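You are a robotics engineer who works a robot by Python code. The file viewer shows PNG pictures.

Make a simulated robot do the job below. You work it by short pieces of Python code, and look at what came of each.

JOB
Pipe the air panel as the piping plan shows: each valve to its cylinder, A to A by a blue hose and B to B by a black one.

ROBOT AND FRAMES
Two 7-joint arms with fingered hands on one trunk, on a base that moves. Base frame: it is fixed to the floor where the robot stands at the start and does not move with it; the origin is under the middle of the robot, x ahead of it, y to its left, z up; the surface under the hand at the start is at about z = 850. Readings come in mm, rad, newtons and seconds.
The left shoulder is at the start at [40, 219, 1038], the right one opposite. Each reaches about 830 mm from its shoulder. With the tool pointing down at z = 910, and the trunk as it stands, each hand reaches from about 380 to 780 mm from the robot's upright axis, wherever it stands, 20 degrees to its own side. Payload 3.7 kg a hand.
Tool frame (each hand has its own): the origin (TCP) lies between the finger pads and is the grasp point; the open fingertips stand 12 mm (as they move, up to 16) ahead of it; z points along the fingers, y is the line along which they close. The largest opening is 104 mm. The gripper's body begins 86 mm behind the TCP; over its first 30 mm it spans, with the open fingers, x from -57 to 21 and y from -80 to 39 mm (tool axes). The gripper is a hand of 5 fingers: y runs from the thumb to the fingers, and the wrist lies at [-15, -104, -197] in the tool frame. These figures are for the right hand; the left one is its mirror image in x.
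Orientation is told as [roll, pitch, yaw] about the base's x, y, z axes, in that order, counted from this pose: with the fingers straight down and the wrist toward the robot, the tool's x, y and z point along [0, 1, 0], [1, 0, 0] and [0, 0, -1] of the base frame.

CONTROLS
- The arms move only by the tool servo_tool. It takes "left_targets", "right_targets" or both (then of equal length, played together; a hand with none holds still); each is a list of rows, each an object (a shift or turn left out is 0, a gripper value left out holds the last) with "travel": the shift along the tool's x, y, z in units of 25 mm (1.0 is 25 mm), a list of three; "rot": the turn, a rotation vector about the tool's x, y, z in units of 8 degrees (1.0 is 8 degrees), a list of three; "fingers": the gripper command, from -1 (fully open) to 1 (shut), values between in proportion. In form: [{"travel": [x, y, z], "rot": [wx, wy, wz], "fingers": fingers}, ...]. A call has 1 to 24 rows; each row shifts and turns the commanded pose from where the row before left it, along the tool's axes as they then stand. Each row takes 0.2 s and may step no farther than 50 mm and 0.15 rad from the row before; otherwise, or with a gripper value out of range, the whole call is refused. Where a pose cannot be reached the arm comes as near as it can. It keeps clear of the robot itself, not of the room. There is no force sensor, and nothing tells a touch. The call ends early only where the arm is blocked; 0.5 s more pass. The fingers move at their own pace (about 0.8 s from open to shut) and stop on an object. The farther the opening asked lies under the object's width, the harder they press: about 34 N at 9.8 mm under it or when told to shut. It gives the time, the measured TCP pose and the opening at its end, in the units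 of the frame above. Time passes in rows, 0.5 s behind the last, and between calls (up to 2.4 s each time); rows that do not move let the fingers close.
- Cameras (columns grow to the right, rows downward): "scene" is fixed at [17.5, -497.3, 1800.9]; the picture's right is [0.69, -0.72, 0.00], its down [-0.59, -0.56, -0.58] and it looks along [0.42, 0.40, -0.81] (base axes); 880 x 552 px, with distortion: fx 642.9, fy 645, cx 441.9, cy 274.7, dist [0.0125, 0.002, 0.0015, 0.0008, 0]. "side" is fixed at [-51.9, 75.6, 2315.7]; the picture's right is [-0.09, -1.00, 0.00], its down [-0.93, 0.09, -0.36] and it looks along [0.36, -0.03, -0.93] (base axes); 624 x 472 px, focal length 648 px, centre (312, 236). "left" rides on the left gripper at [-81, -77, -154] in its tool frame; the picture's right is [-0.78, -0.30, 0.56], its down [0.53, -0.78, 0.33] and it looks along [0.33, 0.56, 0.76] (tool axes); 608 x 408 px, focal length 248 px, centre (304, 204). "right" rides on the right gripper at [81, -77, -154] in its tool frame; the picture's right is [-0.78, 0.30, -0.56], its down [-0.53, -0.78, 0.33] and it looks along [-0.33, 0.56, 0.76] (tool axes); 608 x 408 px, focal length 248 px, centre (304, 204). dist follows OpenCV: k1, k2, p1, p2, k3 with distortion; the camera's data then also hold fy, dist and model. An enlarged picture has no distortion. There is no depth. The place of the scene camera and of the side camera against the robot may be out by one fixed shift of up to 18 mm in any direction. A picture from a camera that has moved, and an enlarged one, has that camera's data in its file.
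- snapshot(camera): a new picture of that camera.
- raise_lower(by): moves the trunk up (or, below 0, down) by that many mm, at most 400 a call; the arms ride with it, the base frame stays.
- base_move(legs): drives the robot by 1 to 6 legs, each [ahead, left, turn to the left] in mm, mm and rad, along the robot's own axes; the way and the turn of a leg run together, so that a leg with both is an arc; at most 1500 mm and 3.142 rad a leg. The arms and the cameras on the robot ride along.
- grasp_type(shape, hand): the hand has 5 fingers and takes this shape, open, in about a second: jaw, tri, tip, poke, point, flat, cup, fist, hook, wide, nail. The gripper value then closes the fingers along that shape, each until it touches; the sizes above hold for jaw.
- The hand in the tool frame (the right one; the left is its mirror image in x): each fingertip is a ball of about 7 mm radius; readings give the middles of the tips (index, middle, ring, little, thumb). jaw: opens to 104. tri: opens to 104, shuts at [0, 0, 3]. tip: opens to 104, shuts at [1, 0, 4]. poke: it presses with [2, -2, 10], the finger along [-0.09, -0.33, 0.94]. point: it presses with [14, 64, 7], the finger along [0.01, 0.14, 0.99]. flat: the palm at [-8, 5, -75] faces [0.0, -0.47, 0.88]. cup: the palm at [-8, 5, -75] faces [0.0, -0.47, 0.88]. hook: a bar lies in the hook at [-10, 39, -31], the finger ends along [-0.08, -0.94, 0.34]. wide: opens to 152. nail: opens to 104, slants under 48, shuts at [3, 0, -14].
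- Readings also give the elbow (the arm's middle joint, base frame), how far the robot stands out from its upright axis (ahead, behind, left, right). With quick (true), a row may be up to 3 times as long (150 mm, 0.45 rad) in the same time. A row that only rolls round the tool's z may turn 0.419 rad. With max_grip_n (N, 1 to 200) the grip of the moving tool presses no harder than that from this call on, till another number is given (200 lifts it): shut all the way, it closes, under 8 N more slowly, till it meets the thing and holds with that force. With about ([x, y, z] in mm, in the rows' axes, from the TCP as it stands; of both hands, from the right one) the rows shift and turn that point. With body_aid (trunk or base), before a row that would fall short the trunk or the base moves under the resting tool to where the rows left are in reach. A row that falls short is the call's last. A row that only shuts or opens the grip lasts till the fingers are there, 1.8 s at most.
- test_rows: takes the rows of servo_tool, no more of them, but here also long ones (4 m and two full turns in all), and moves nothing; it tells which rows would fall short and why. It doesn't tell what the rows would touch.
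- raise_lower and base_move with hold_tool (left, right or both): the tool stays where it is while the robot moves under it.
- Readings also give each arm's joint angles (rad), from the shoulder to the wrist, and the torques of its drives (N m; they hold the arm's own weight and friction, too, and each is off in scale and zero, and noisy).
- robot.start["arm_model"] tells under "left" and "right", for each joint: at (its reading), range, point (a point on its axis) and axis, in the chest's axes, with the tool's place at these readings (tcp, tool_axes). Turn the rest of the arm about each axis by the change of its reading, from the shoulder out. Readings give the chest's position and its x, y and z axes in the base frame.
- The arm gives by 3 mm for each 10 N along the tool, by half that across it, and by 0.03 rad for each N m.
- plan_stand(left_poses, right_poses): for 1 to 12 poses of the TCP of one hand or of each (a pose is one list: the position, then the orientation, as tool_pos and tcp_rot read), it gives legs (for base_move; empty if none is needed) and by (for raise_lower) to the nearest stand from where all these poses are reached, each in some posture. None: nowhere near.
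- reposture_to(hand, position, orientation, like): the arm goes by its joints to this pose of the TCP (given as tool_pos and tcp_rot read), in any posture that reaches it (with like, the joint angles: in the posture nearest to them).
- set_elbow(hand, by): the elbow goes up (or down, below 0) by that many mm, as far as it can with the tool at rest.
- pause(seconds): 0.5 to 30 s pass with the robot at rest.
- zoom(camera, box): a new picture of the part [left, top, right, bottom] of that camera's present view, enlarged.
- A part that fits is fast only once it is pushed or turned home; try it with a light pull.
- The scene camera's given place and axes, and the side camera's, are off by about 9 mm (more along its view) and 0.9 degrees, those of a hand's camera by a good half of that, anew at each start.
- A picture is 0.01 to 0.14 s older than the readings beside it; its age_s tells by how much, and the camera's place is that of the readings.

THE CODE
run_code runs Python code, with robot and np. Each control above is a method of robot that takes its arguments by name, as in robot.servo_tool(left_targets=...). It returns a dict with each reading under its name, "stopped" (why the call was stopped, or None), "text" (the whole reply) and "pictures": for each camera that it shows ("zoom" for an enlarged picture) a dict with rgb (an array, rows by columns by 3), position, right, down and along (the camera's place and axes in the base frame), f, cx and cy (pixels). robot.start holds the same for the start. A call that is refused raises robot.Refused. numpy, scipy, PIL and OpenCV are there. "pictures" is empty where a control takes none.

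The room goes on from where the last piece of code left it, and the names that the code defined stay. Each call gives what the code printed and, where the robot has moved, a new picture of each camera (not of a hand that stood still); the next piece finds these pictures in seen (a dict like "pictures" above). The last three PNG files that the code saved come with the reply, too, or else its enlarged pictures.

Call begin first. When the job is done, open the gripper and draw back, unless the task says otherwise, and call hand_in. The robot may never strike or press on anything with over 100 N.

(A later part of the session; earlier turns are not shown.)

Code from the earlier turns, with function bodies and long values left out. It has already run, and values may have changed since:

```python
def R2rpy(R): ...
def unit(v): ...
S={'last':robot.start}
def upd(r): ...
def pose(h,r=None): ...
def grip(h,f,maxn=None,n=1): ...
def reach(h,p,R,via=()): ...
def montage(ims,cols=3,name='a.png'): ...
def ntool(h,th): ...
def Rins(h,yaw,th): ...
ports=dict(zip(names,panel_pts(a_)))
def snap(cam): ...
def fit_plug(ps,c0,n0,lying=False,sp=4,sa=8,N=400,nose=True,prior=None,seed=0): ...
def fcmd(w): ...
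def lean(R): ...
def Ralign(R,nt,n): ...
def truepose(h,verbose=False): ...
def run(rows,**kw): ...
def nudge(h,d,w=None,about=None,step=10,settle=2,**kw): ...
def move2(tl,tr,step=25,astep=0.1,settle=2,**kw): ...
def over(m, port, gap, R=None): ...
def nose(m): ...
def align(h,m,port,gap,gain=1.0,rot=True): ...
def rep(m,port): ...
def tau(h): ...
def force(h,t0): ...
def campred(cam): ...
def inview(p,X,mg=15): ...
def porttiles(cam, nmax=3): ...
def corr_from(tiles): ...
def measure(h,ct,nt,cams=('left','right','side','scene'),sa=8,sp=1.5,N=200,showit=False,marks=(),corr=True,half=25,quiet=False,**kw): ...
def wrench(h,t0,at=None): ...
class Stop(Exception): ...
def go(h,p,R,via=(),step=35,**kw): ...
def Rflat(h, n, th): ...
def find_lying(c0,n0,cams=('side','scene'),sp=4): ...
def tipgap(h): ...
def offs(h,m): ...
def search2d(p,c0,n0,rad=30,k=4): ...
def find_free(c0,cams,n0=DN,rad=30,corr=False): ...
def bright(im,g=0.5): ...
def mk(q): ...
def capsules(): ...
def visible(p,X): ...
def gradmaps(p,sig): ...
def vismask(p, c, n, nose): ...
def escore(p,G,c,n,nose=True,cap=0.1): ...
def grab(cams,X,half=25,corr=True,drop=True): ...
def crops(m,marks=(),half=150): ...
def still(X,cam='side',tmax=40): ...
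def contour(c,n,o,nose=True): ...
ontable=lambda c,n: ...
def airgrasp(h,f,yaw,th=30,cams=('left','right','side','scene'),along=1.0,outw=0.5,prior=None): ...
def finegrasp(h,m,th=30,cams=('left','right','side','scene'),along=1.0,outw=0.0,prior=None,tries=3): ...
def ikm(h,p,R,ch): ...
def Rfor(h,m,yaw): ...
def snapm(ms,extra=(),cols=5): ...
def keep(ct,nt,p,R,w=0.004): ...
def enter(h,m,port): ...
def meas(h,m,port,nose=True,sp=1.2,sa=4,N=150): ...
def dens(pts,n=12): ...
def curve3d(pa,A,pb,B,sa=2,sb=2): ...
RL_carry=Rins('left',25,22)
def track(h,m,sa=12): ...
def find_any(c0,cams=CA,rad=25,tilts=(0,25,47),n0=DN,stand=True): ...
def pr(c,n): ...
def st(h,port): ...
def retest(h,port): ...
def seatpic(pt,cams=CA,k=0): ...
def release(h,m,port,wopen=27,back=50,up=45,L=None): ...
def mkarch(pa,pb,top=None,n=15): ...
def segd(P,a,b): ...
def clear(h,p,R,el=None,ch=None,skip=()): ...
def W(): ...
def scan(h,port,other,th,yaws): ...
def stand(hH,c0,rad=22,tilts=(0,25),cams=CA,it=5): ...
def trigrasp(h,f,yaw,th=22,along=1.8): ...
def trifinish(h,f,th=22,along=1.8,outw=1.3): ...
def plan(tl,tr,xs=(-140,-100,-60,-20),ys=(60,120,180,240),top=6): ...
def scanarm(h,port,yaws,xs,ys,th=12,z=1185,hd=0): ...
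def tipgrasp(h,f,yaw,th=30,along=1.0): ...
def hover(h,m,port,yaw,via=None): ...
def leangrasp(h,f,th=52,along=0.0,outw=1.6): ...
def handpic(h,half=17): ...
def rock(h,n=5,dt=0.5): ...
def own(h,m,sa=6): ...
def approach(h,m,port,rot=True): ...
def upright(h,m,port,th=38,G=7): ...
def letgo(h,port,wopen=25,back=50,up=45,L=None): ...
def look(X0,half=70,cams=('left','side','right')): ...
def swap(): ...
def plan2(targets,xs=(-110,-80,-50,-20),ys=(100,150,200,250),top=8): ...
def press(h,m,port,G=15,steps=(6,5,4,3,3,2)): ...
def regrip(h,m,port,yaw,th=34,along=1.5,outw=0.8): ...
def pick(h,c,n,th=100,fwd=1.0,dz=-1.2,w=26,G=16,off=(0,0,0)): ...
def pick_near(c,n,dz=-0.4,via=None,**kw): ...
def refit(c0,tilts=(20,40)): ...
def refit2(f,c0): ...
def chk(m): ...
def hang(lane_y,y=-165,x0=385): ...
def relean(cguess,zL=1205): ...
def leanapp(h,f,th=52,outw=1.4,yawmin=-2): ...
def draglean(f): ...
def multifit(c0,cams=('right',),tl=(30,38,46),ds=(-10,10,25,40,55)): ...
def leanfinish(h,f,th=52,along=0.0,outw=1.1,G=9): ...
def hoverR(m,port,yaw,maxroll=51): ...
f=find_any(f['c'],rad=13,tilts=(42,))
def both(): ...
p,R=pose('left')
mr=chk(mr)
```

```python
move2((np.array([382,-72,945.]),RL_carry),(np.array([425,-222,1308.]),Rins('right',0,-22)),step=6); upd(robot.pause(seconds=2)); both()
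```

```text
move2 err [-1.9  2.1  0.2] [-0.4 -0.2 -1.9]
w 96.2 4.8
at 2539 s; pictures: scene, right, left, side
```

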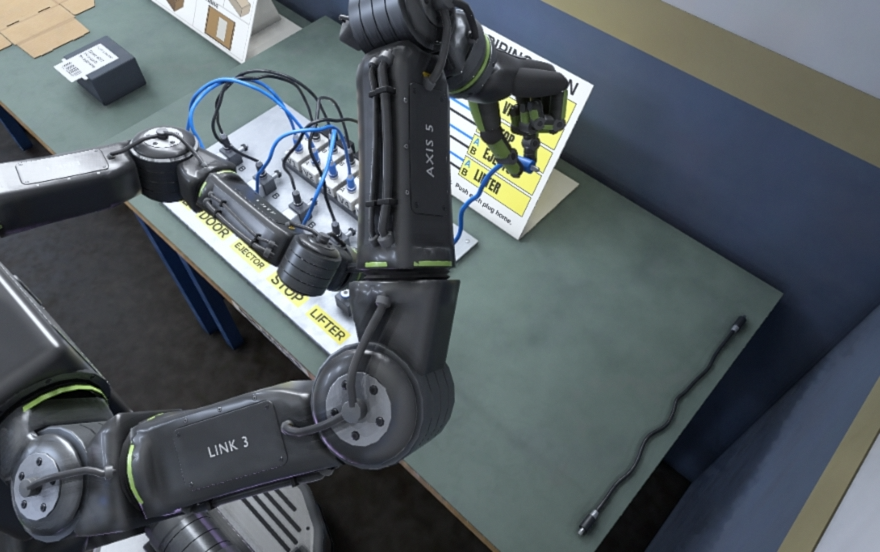

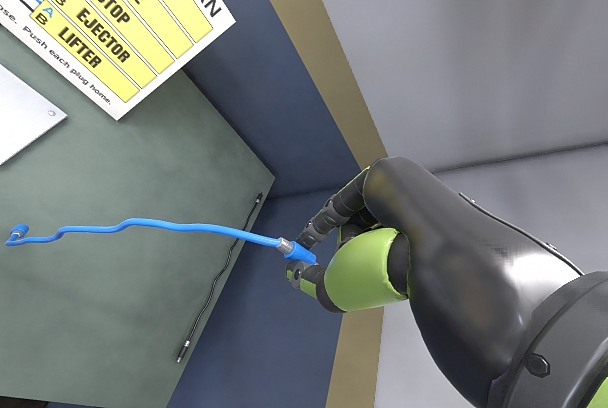

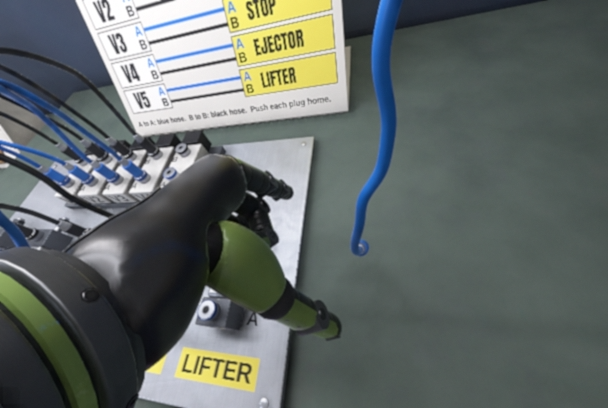

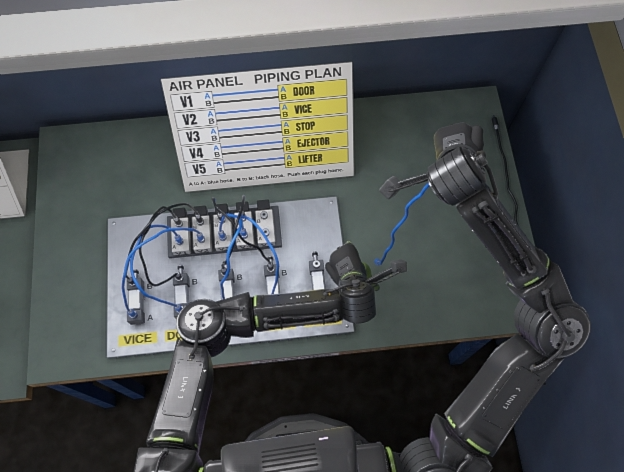

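```python
upd(robot.grasp_type(shape='tri',hand='left')); grip('left',fcmd(32),maxn=15)
go('left',np.array([388,-62,936.]),RL_carry,step=10)
nudge('right',np.array([0,0,16.]),step=3); upd(robot.pause(seconds=3)); both()
f=find_any(np.array([412,-118,878.]),rad=25,tilts=(0,20),stand=False); snapm([f]); mr=chk(mr)
```

```text
w 29.7 5.0
free plug [ 387.5 -127.6  883.5] [ 0.309  0.011 -0.951] 0.19 tilt 18 nose z 864.5
right t 2550.5 ct [ 4.9 -0.6  6.8] th 84 ny 0.25 [0.42] w 5.0 thumb [4.7, -13.3, 3.1]
   plug vs pinch: along 3.0 outward 2.9 gap 21.6 w 5.0
at 2550 s; pictures: scene, right, left, side, a.png
```

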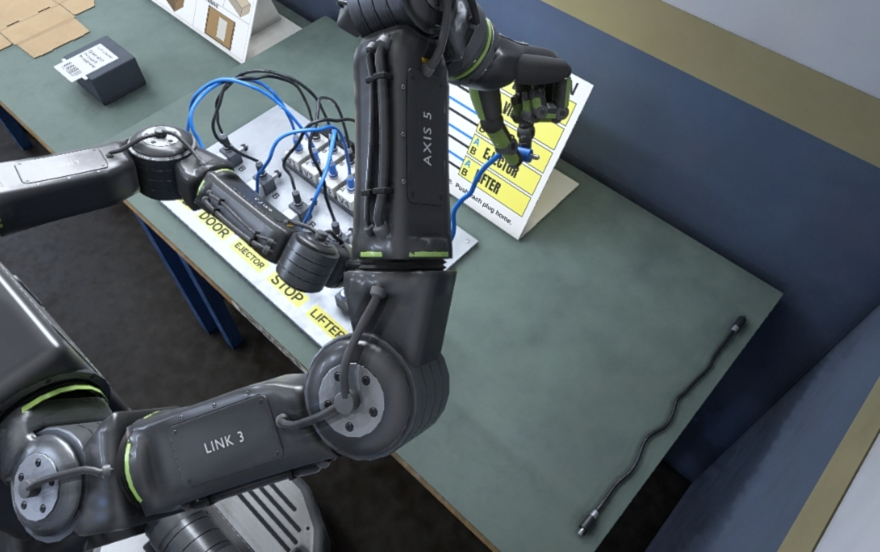

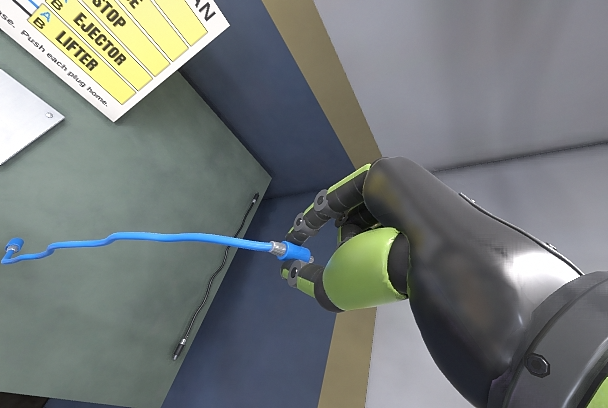

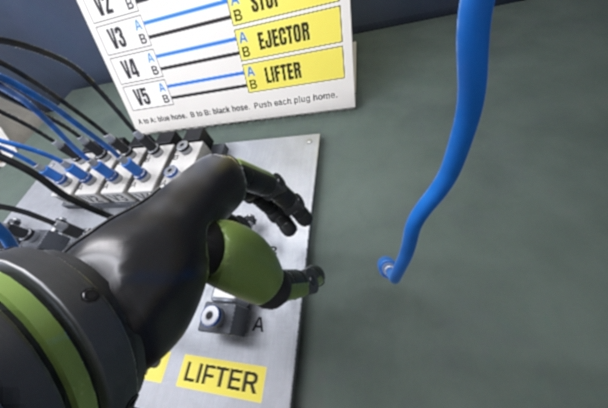

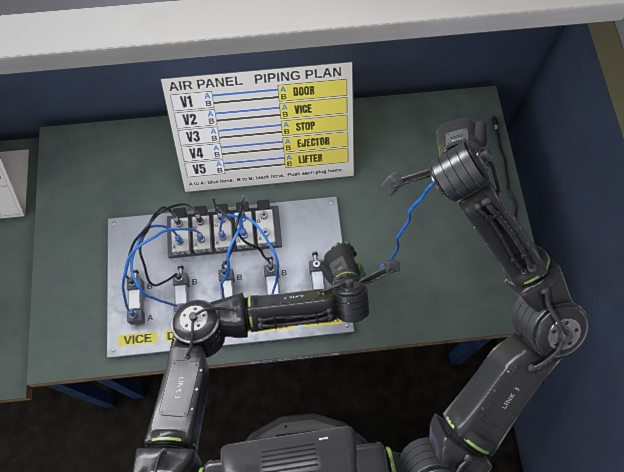

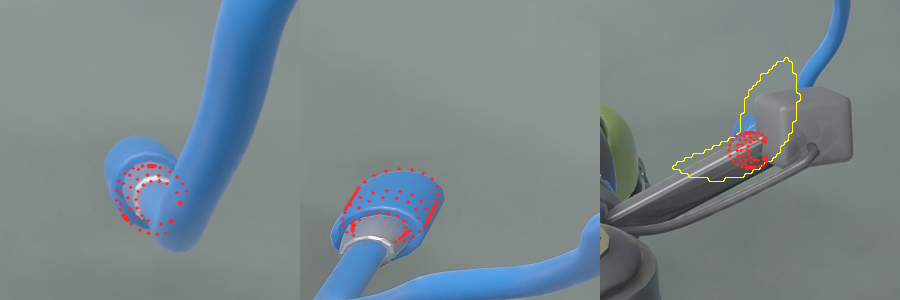

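```python
nudge('right',np.array([30,18,16.]),step=4); upd(robot.pause(seconds=1.5)); both(); mr=chk(mr)
p=snap('left'); 
f=find_any(np.array([415,-120,878.]),rad=28,tilts=(0,),stand=False); snapm([f,mr])
```

```text
w 29.7 5.0
right t 2554.7 ct [ 5.  -0.7  6.5] th 84 ny 0.25 [0.44] w 5.0 thumb [4.7, -13.3, 3.1]
   plug vs pinch: along 2.8 outward 2.7 gap 21.6 w 5.0
free plug [ 412.  -108.1  930.2] [ 0.415  0.026 -0.909] 0.27 tilt 25 nose z 912.1
at 2555 s; pictures: scene, right, side, a.png
```

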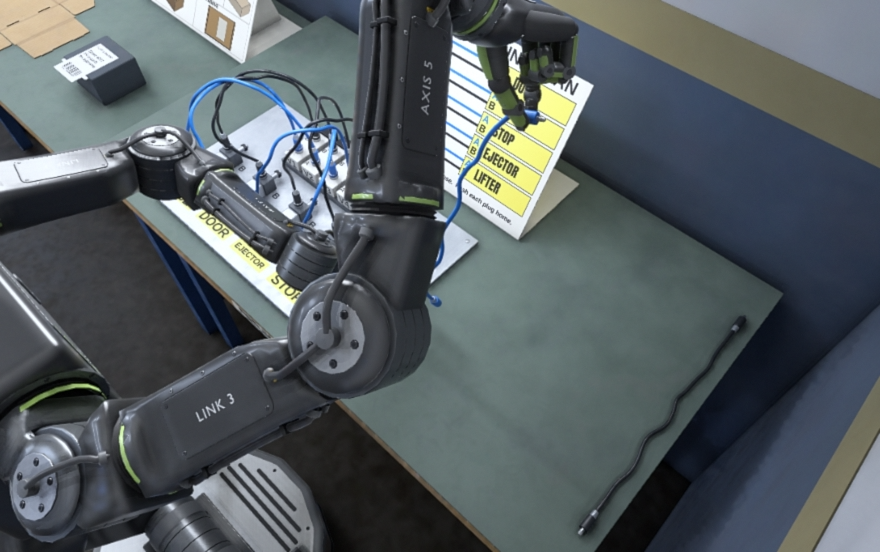

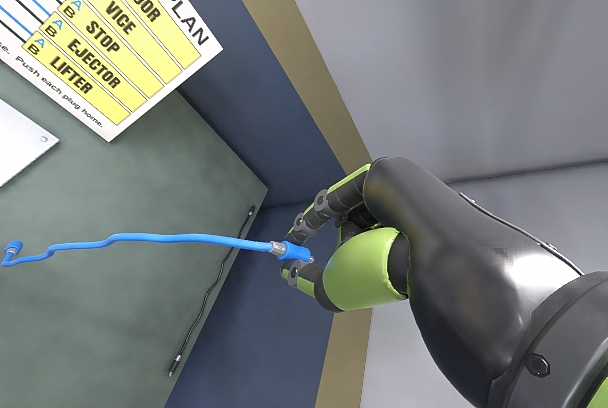

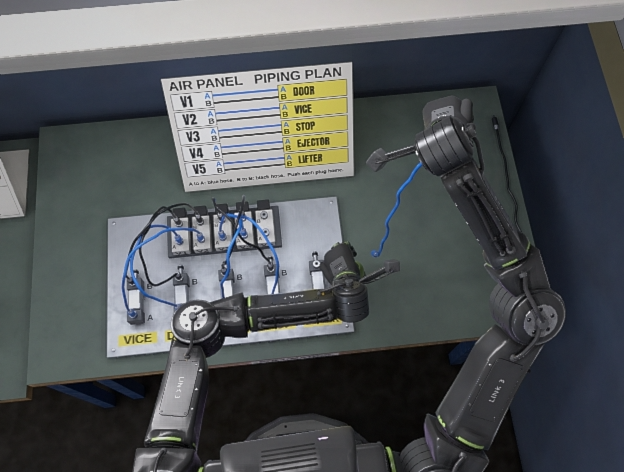

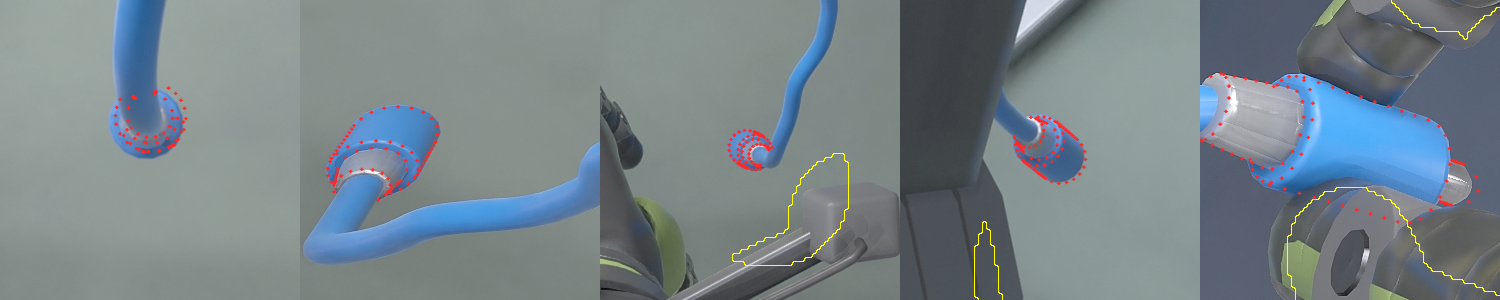

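```python
nudge('right',np.array([8,0,-52.]),step=6); upd(robot.pause(seconds=1)); both()
f=find_any(np.array([420,-108,878.]),rad=16,tilts=(25,),stand=False); zn=(f['c']+f['n']*20)[2]
nudge('right',np.array([0,0,-(zn-850.3)]),step=2); upd(robot.pause(seconds=1)); both()
f=find_any(np.array([f['c'][0],f['c'][1],868.]),rad=12,tilts=(25,))
c,n,s=fit_plug(f['ps'],f['c'],f['n'],sp=2,sa=5,N=300,prior=lambda c,n:3*ontable(c,n)); print(c,n,s); f['c'],f['n']=c,n
snapm([f])
R=Ralign(Rins('left',25,18),ntool('left',18),f['n']); pp=f['c']-R@np.array([0,0.5,4.5]); print(np.degrees(R2rpy(R))); print(reach('left',pp,R)[0],clear('left',pp,R))
```

```text
w 29.7 5.0
free plug [ 419.5 -104.7  878.6] [ 0.455  0.066 -0.888] 0.30 tilt 27 nose z 860.9
w 29.7 5.0
free plug [ 430.9 -105.5  867.5] [ 0.509  0.115 -0.853] 0.27 tilt 31 nose z 850.4
[ 430.958 -105.593  866.883] [ 0.507  0.111 -0.855] 0.2739803214728804
[-25.576 -30.428  27.063]
False ([(113, 'fore', 'V3A'), (143, 'fore', 'V4A'), (152, 'knuck', 'V3B'), (154, 'knuck', 'V3A')], array([ 156.,  183., 1018.]))
at 2562 s; pictures: scene, right, side, a.png
```

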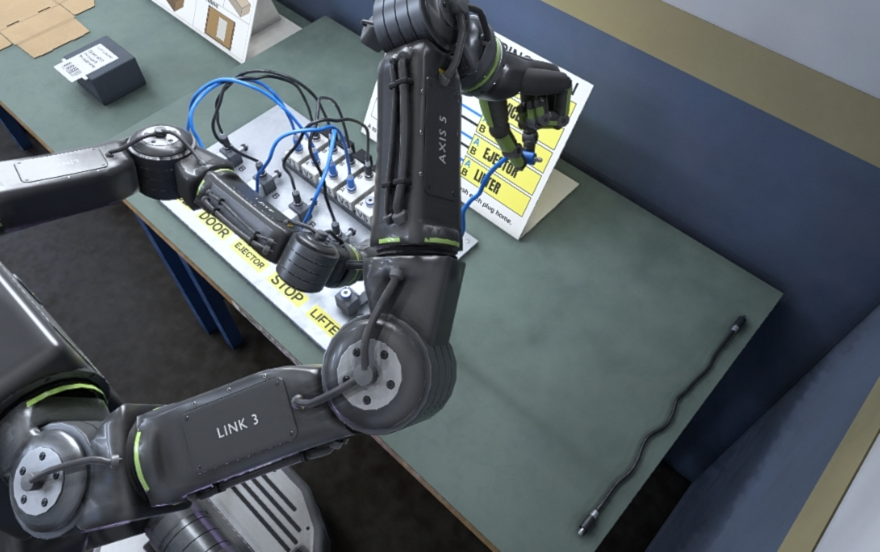

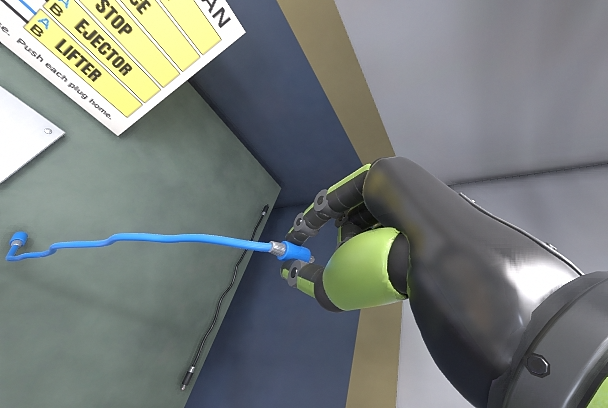

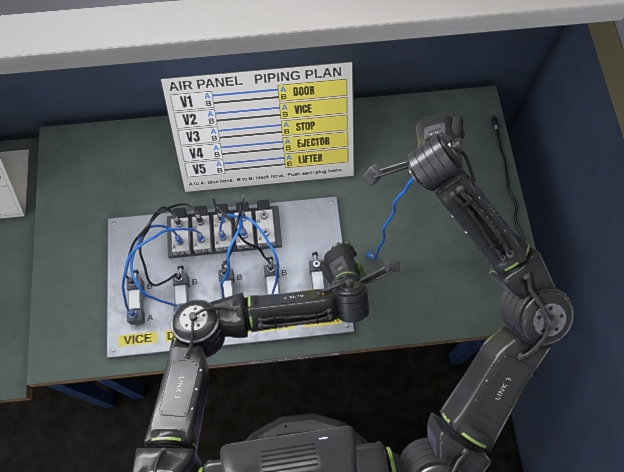

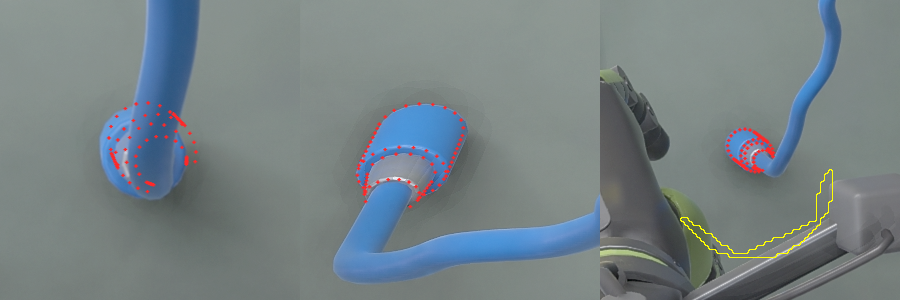

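```python
print(pose('right')[0], reach('left',pp,R)[1][:300])
for k in range(3):
    p,R_=pose('right'); go('right',p+[16,2,0.5],R_,step=4); upd(robot.pause(seconds=0.8)); both()
    f=find_any(np.array([f['c'][0]+4,f['c'][1],868.]),rad=12,tilts=(0,25))
    if f['tilt']<14: break
snapm([f]); mr=chk(mr)
```

```text
[ 465.1 -202.5 1277.6] left hand would fall short: row 2 (row 2: the arm would meet the robot's body; short by 7.0 mm and 0.035 rad; the last pose is in reach with the trunk moved by -50.0 mm; with body_aid the robot looks for a place from which the rows are in reach)
left fingertips at the last pose, as now bent (base fr
w 29.7 5.0
free plug [ 431.5 -104.3  868.7] [ 0.35   0.043 -0.936] 0.31 tilt 21 nose z 850.0
w 29.7 5.0
free plug [ 435.3 -104.2  868.9] [ 0.139  0.03  -0.99 ] 0.29 tilt 8 nose z 849.1
right t 2566.5 ct [ 5.3 -0.8  6.3] th 85 ny 0.25 [0.43] w 5.0 thumb [4.7, -13.3, 3.1]
   plug vs pinch: along 2.5 outward 2.5 gap 21.6 w 5.0
at 2567 s; pictures: scene, right, side, a.png
```

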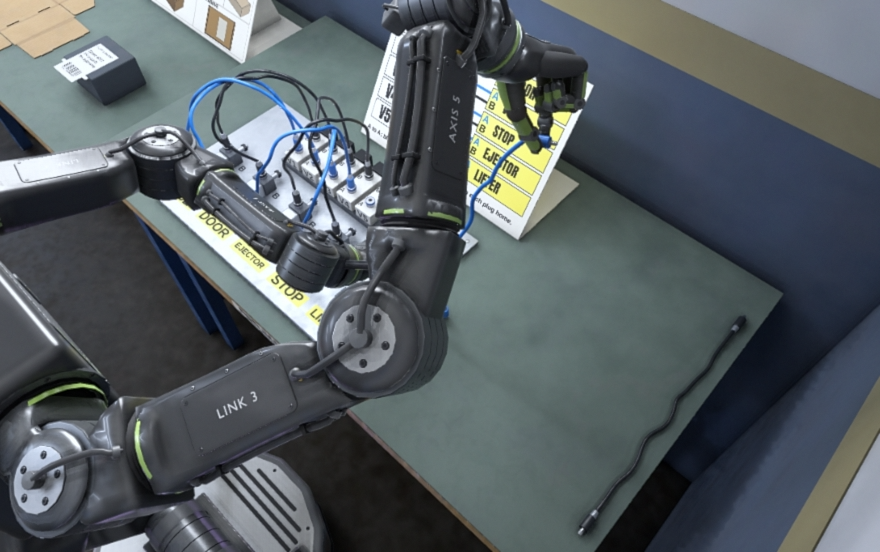

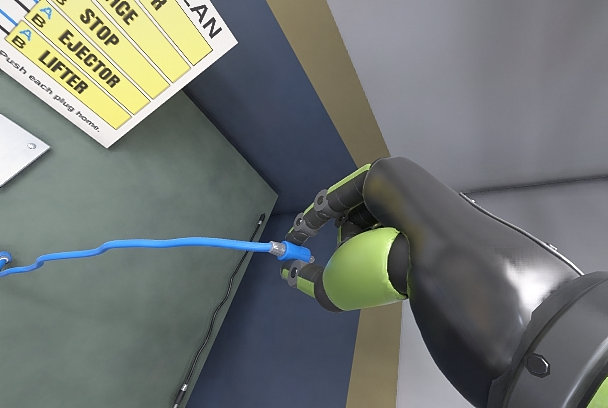

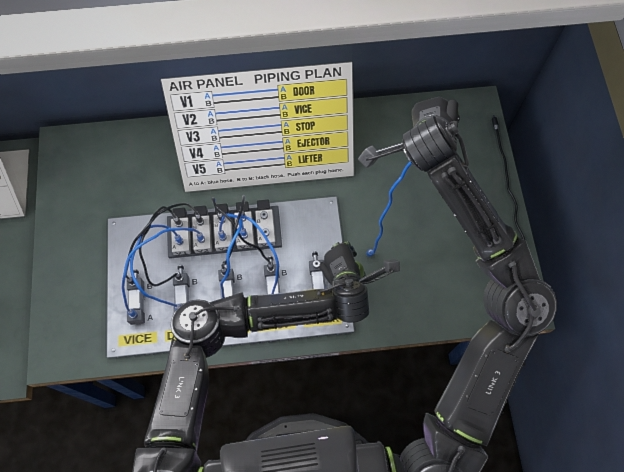

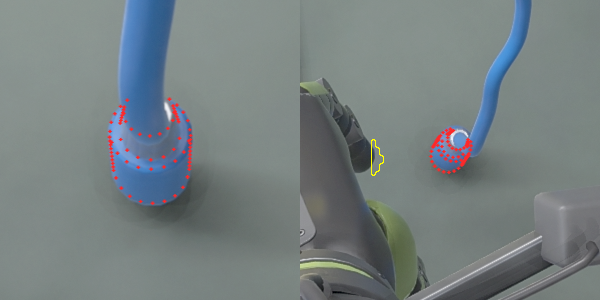

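```python
f=find_any(f['c'],rad=10,tilts=(0,12))
f['n']=unit(f['n']+np.array([0.06,0.03,0]))
ml=trigrasp('left',f,yaw=25,th=20,along=0.8)
montage(S['pre']+crops(ml),4); W()
```

```text
free plug [ 434.5 -104.1  871. ] [ 0.136  0.041 -0.99 ] 0.29 tilt 8 nose z 851.2
t 2568.8 c [ 437.1 -104.7  869.8] n [ 0.131  0.018 -0.991] s [0.39] np [0] ct [-0.8 -0.   6.9] th 18.3 ny 0.03
t 2570.0 c [ 435.4 -105.2  869.6] n [ 0.132  0.017 -0.991] s [0.4] np [0] ct [-0.5  0.   5.7] th 18.2 ny 0.03
target [-0.9  0.5  4.7]
t 2573.8 c [ 437.6 -104.   869.9] n [ 0.101 -0.142 -0.985] s [0.37] np [0] ct [-0.6  2.7  5.4] th 10.5 ny -0.07
[[-10.3, 10.3, 5.0], [8.9, 8.7, 3.3], [-0.9, -10.1, 2.5]] 3.3
w 3.3 5.0
at 2574 s; pictures: scene, left, side, a.png
```

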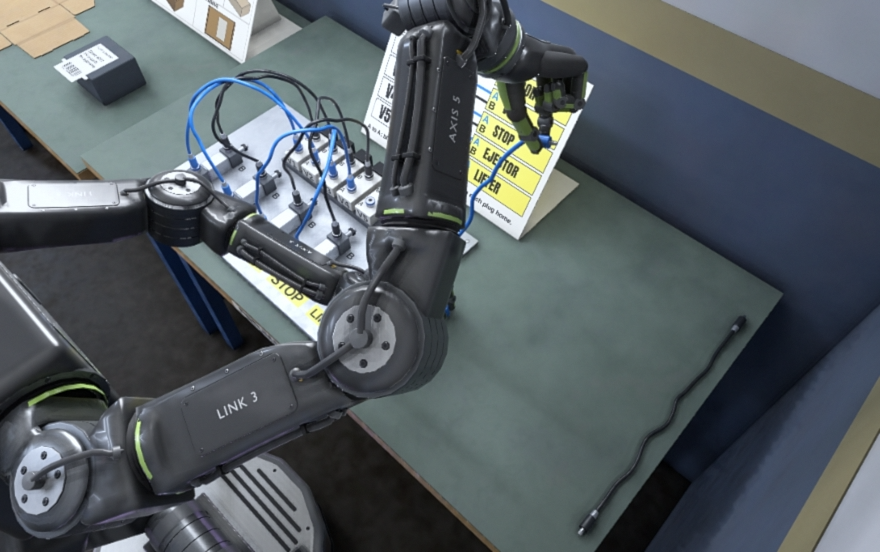

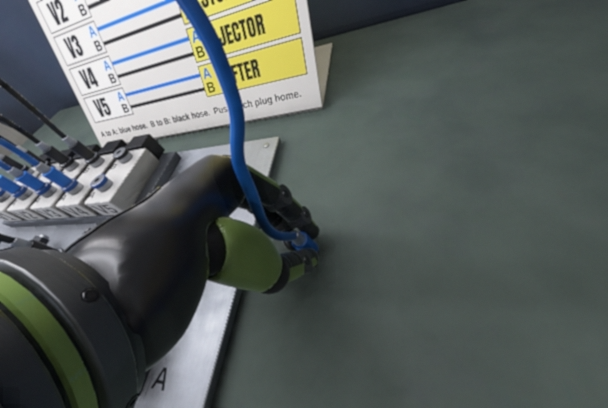

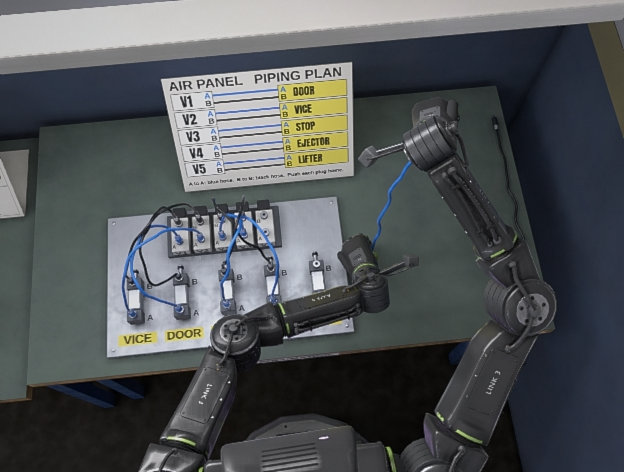

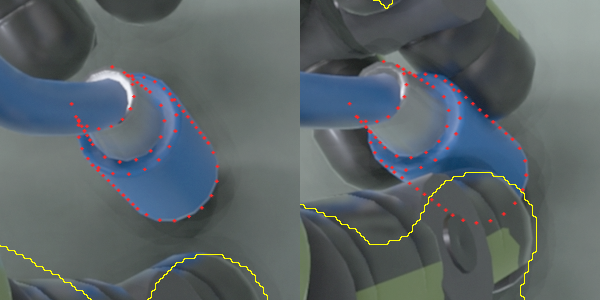

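```python
def swap2(dr=0,dy=0):
    global ml
    o=np.array([0,dy,0.])
    nudge('left',np.array([0,0,25.]),step=8); ml=own('left',ml)
    for tl,tr in (((np.array([425,-65,945.]),Rins('left',10,20)),(np.array([435,-225,1270.]),Rins('right',0,8+dr))),
                  ((np.array([400,0,1035.]),Rins('left',-10,15)),(np.array([425,-255,1190.]),Rins('right',0,30+dr))),
                  ((np.array([390,5,1110.]),Rins('left',-25,5)),(np.array([425,-265,1020.]),Rins('right',0,40+dr))),
                  ((np.array([390,-15,1135.]),Rins('left',-25,0)),(np.array([422,-205,880.]),Rins('right',0,25+dr*0.5)))):
        move2((tl[0]+o,tl[1]),(tr[0]+o,tr[1]),step=18); W(); ml=own('left',ml)
    grip('right',fcmd(30),maxn=15)
    p,R=pose('right'); go('right',p+[0,-45,70],Rins('right',0,22),step=12)
swap2(-15)
go('left',np.array([398,10,1167.]),Rins('left',-25,0),step=6)
go('right',np.array([420,-232,940.]),Rins('right',0,20),step=15); upd(robot.pause(seconds=1)); ml=own('left',ml); snapm([ml])
```

```text
left t 2575.4 ct [-0.7  2.6  4.8] th 10 ny -0.06 [0.37] w 3.1 thumb [-0.2, -9.2, 2.4]
move2 err [-1.5  0.1  0.5] [-0.2 -1.8  2.1]
w 3.1 5.0
left t 2577.0 ct [-0.8  2.5  4.6] th 10 ny -0.06 [0.4] w 3.1 thumb [-0.2, -9.2, 2.4]
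move2 err [ 1.8 -1.  -0.2] [ 0.2  0.9 -0.5]
w 3.0 5.0
left t 2579.2 ct [-0.9  2.5  4.4] th 10 ny -0.06 [0.44] w 3.0 thumb [-0.2, -9.2, 2.4]
move2 err [-1.3  0.4  1. ] [-0.8 -0.7  1.4]
w 3.0 4.9
left t 2582.0 ct [-0.4  1.6  4.6] th 14 ny -0.19 [0.23] w 3.0 thumb [-0.2, -9.2, 2.4]
Traceback (most recent call last):
  File "code297", line 12, in <module>
    swap2(-15)
    ~~~~~^^^^^
  File "code297", line 9, in swap2
    move2((tl[0]+o,tl[1]),(tr[0]+o,tr[1]),step=18); W(); ml=own('left',ml)
                                                            ~~~^^^^^^^^^^^
  File "code173", line 4, in own
    if m2['each'][0]<0.25 or S['last'][h+'_grip_width']<1.5: snapm([m2]); raise Stop('hold of '+h)
                                                                          ^^^^^^^^^^^^^^^^^^^^^^^^
Stop: hold of left
at 2582 s; pictures: scene, right, left, side, a.png
```

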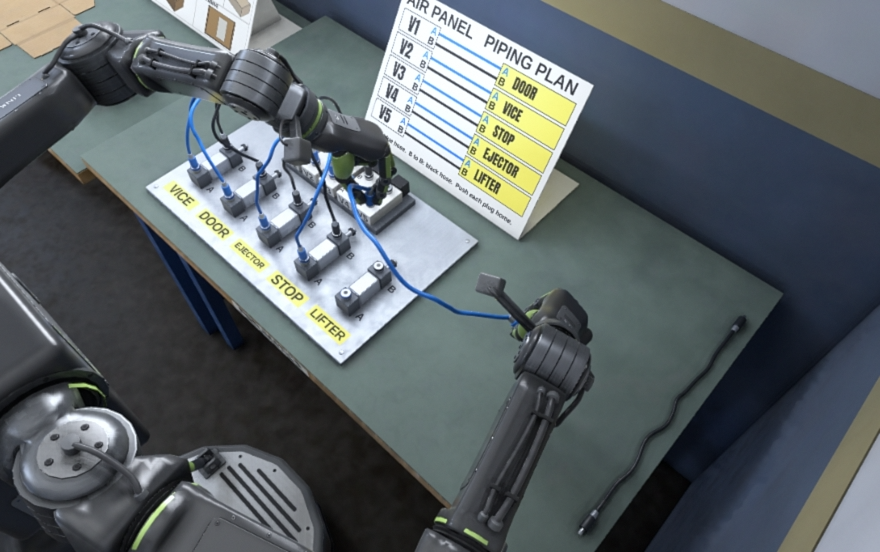

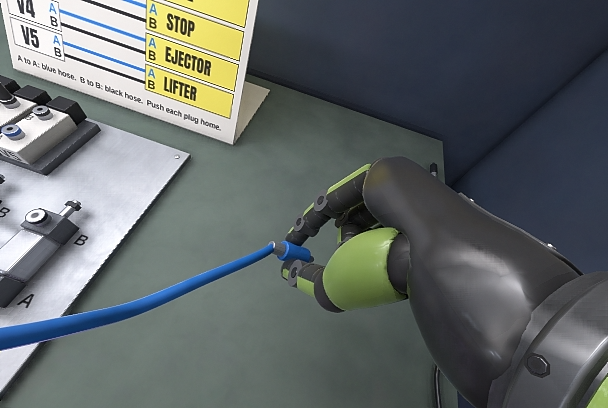

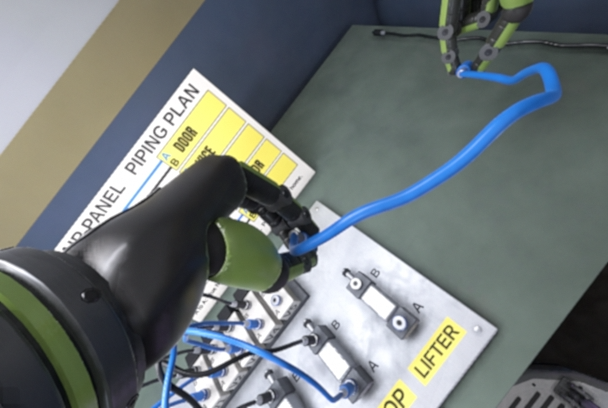

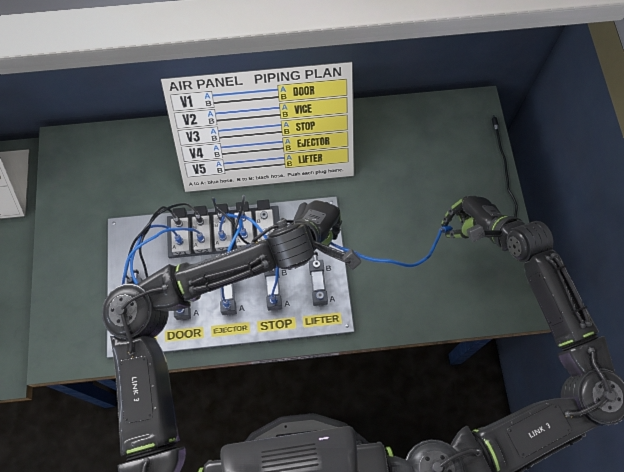

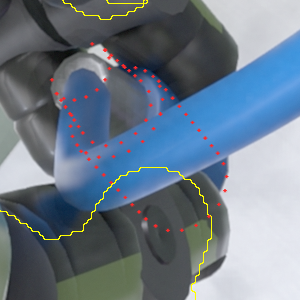

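```python
move2((np.array([375,-10,1010.]),Rins('left',-20,15)),(np.array([470,-240,1270.]),Rins('right',-10,0)),step=18); both()
ims=[snap('left')['rgb']]
move2((np.array([350,0,1050.]),Rins('left',-30,10)),(np.array([540,-260,1200.]),Rins('right',-25,15)),step=15); both()
ims+=[snap('left')['rgb']]; montage(ims,2)
ml=own('left',ml)
```

```text
move2 err [-0.3  1.8 -0.9] [ 2.   2.9 -3.1]
w 3.0 4.9
move2 err [2.3 0.3 1.1] [1.5 0.2 1.3]
w 3.0 4.9
left t 2587.6 ct [-1.   2.1  4.4] th 11 ny -0.10 [0.37] w 3.0 thumb [-0.2, -9.2, 2.4]
at 2588 s; pictures: scene, right, left, side, a.png
```

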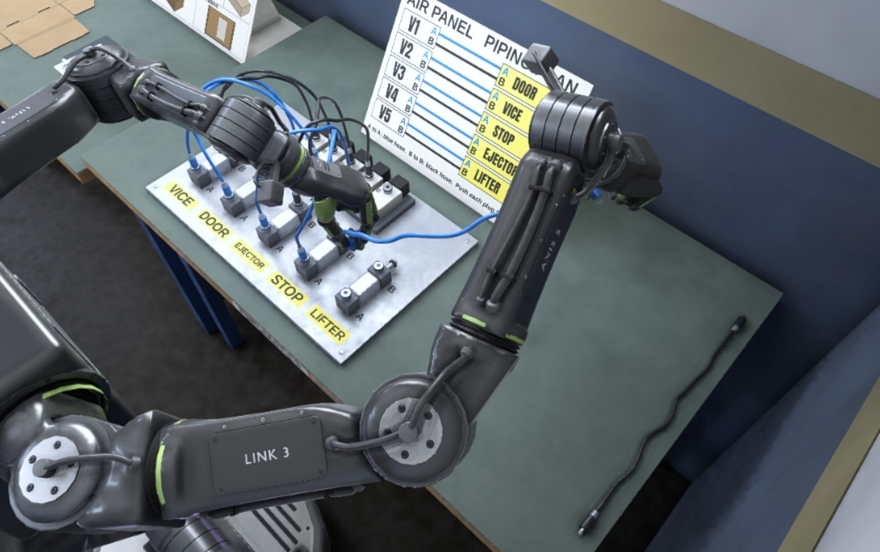

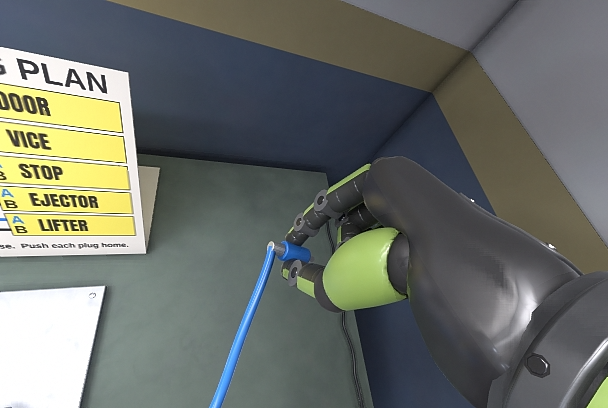

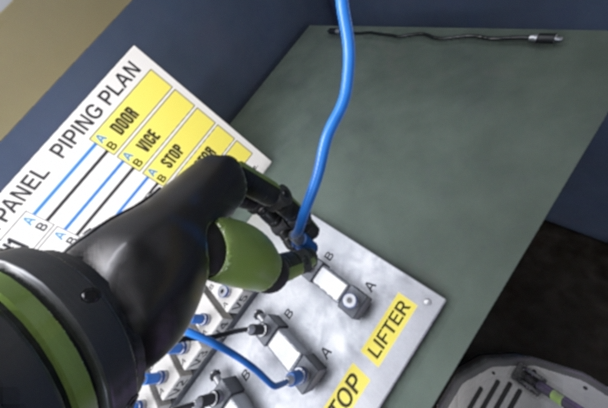

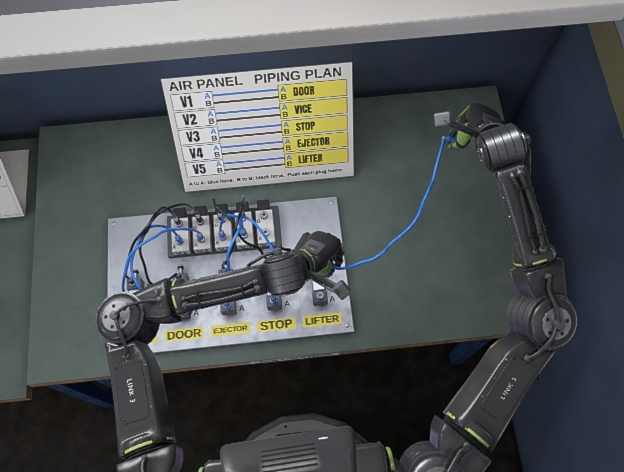

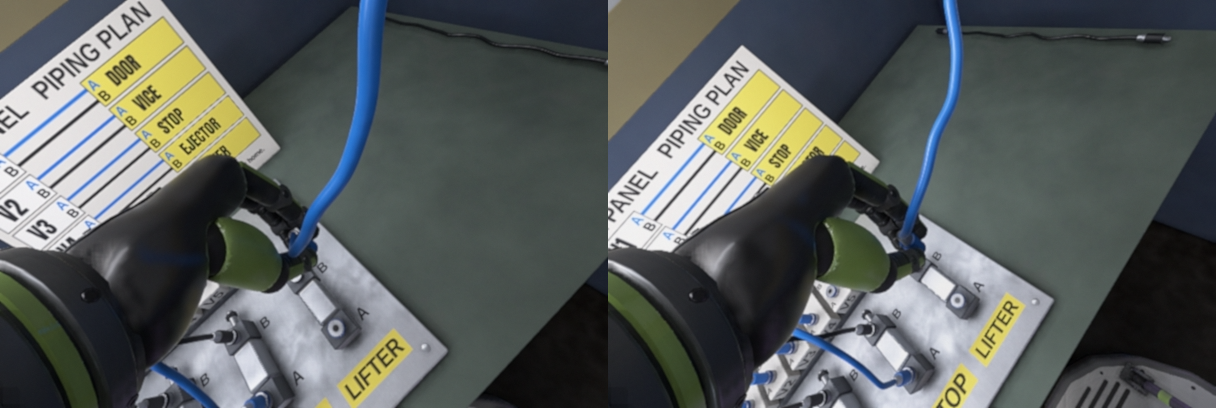

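```python
move2((np.array([370,-5,1115.]),Rins('left',-28,3)),(np.array([510,-250,1030.]),Rins('right',-20,25)),step=16); both(); ml=own('left',ml)
move2((np.array([390,-20,1135.]),Rins('left',-25,0)),(np.array([440,-200,880.]),Rins('right',-5,18)),step=16); W(); ml=own('left',ml)
grip('right',fcmd(30),maxn=15)
p,R=pose('right'); go('right',p+[0,-45,70],Rins('right',0,22),step=12); upd(robot.pause(seconds=1))
```

```text
move2 err [-2.8 -0.9 -0.5] [-5.2  1.  -4.5]
w 3.0 4.9
left t 2591.2 ct [-1.1  2.2  4.1] th 11 ny -0.10 [0.37] w 3.0 thumb [-0.2, -9.2, 2.4]
move2 err [ 0.7 -0.3 -0.2] [ 2.1 -1.9  3.6]
w 3.0 4.9
left t 2594.1 ct [-1.   2.2  3.9] th 10 ny -0.12 [0.41] w 3.0 thumb [-0.2, -9.2, 2.4]
at 2599 s; pictures: scene, right, left, side, 5717_zoom.png, 5720_zoom.png
```

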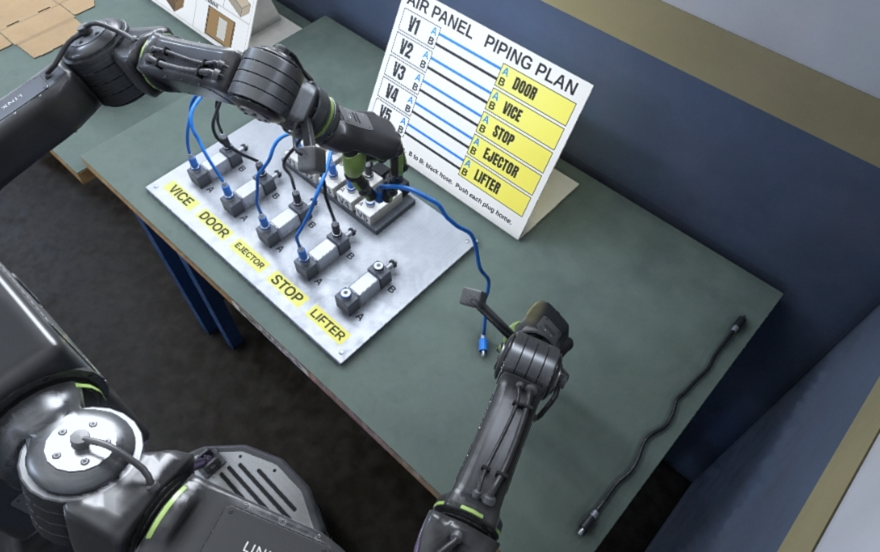

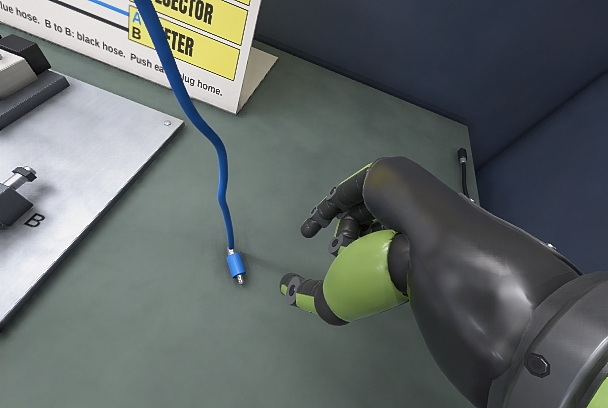

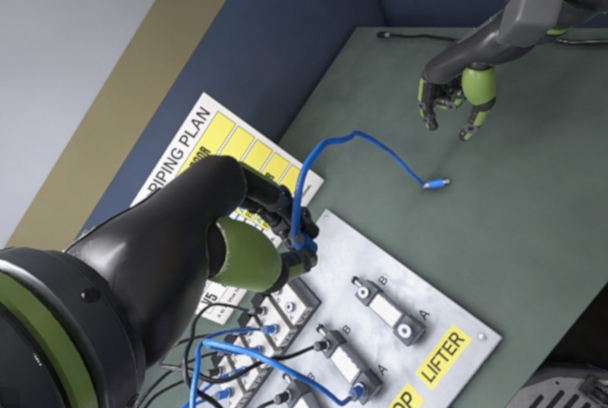

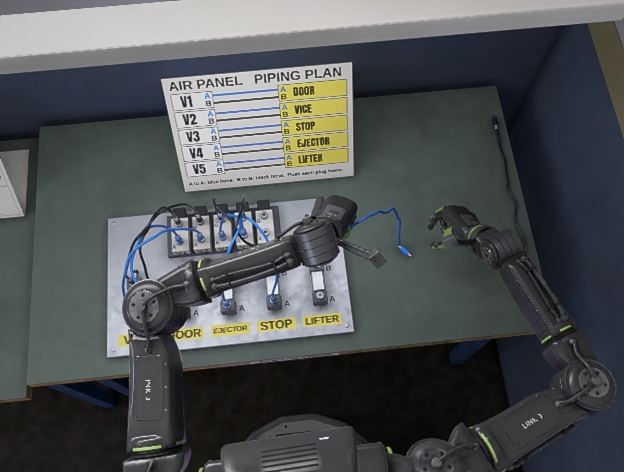

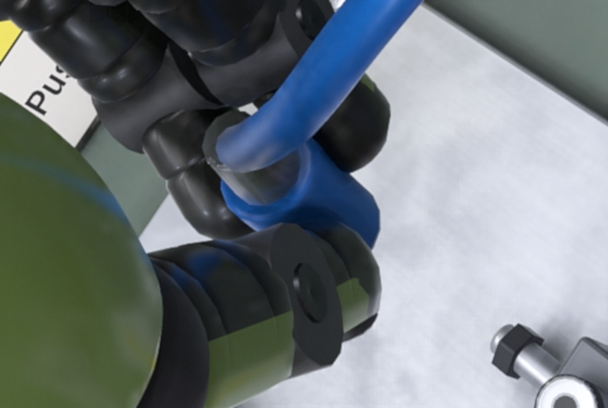

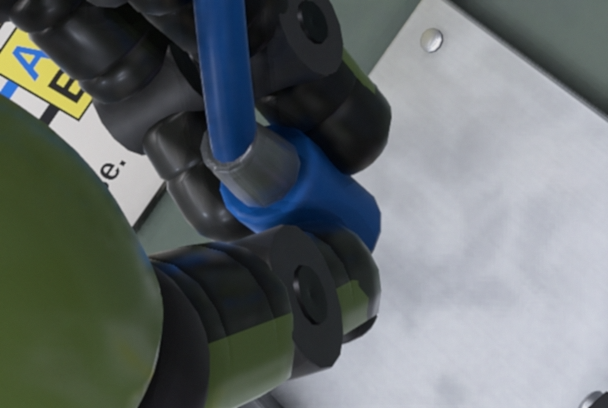

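```python
go('right',np.array([420,-240,945.]),Rins('right',0,20),step=10)
go('left',np.array([400,-18,1205.]),Rins('left',-25,0),step=4)
c0=np.array([425,-155,879.])
for k in range(2):
    upd(robot.pause(seconds=2.3)); f=find_any(c0,rad=28,tilts=(0,25),stand=False); c0=f['c']
ml=own('left',ml); snapm([f,ml])
```

```text
free plug [ 440.8 -145.2  869.9] [-0.086 -0.25  -0.965] 0.30 tilt 15 nose z 850.6
free plug [ 440.8 -145.2  869.9] [-0.088 -0.252 -0.964] 0.33 tilt 15 nose z 850.7
left t 2613.0 ct [-1.1  2.1  3.8] th 10 ny -0.09 [0.38] w 3.0 thumb [-0.2, -9.2, 2.4]
at 2613 s; pictures: scene, right, left, side, a.png
```

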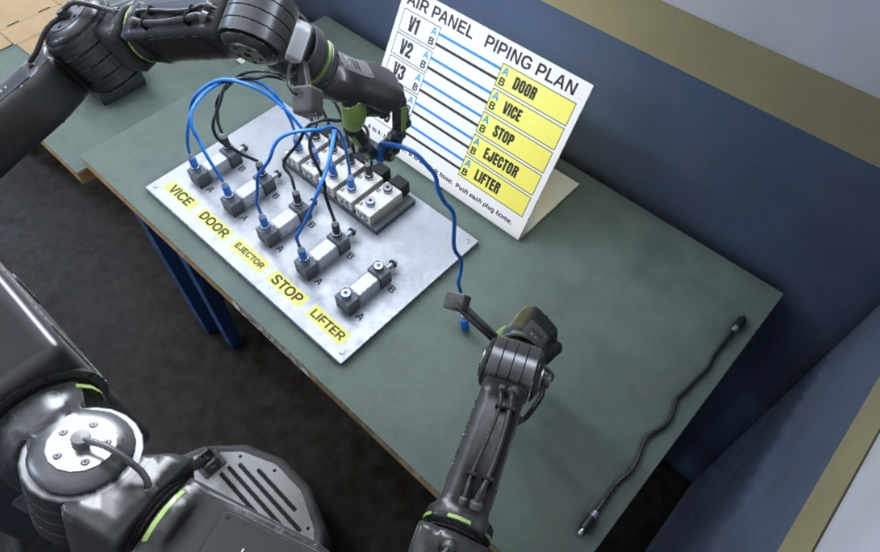

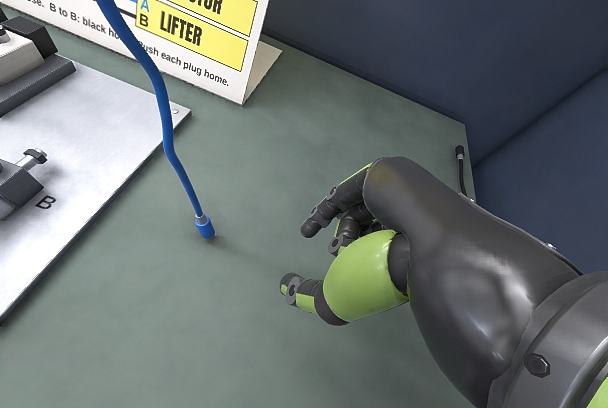

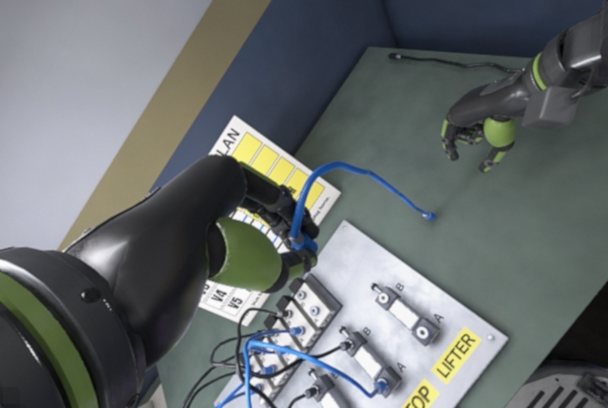

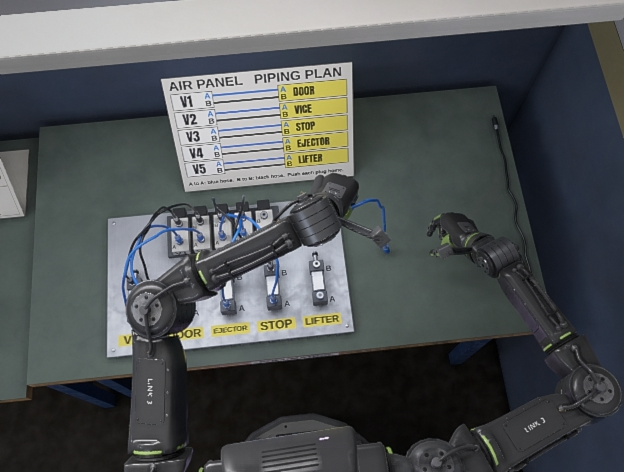

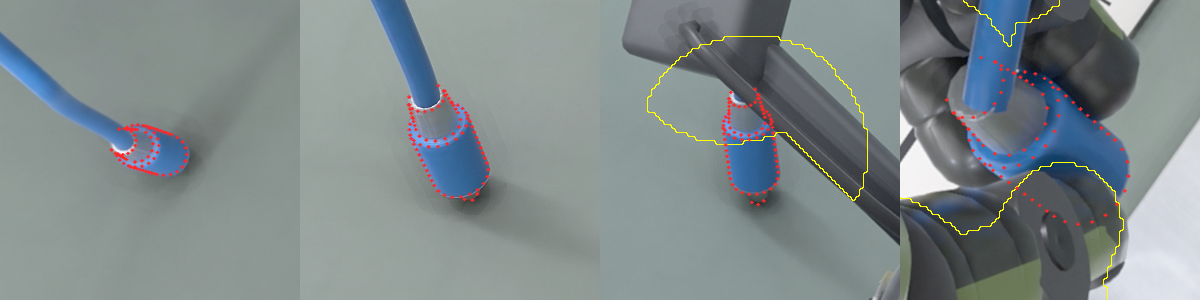

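```python
for k in range(7):
    dr=np.degrees(np.arctan2(f['n'][0],-f['n'][1]))
    nudge('left',np.array([np.clip((dr-8)*0.2,-5,3),5,-3.5]),step=2); upd(robot.pause(seconds=1.2))
    f=find_any(f['c'],rad=12,tilts=(10,32)); tl=f['tilt']
    if tl>20: f=refit2(f,f['c']); tl=np.degrees(np.arccos(-f['n'][2]))
    if tl>29: break
upd(robot.pause(seconds=3)); f=find_any(f['c'],rad=12,tilts=(35,)); f=refit2(f,f['c']); print(pose('left')[0]); snapm([f])
plan2([('right',ports['V5A']+[0,0,42],Rins('right',45,51)),('right',ports['V5A']+[0,0,8],Rins('right',45,38)),('left',np.array([310,60,1120.]),Rins('left',10,12)),('left',ports['LIFTERA']+[0,0,10],Rins('left',10,10))],xs=(-140,-110,-80,-50),ys=(70,110,150,190),top=5)
```

```text
free plug [ 441.8 -142.3  869.7] [-0.104 -0.385 -0.917] 0.31 tilt 24 nose z 851.4
[ 442.082 -142.214  868.704] [-0.099 -0.375 -0.922] 0.3 tilt 23 dir -15
free plug [ 441.7 -138.8  868. ] [-0.124 -0.566 -0.815] 0.34 tilt 35 nose z 851.7
[ 442.219 -138.608  866.648] [-0.121 -0.556 -0.822] 0.33 tilt 35 dir -12
free plug [ 441.7 -138.7  867.8] [-0.12  -0.567 -0.815] 0.34 tilt 35 nose z 851.5
[ 442.149 -138.501  866.733] [-0.118 -0.557 -0.822] 0.33 tilt 35 dir -12
[ 388.8   -8.4 1196.9]
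(0.25, -80, 190, [(0.52, 0.67, 16), (0.68, 0.89, 23), (0.39, 1.79, 84), (0.25, 1.61, 14)])
(0.24, -80, 150, [(0.57, 0.68, 16), (0.64, 0.88, 23), (0.43, 1.92, 84), (0.24, 1.76, 14)])
(0.23, -80, 70, [(0.41, 0.58, 16), (0.47, 0.78, 23), (0.38, 2.13, 84), (0.23, 2.0, 14)])
(0.23, -80, 110, [(0.49, 0.65, 16), (0.56, 0.84, 23), (0.43, 2.03, 84), (0.23, 1.89, 14)])
(0.19, -50, 190, [(0.59, 0.96, 16), (0.72, 1.12, 23), (0.37, 1.86, 84), (0.19, 1.69, 14)])
at 2621 s; pictures: scene, left, side, a.png
```

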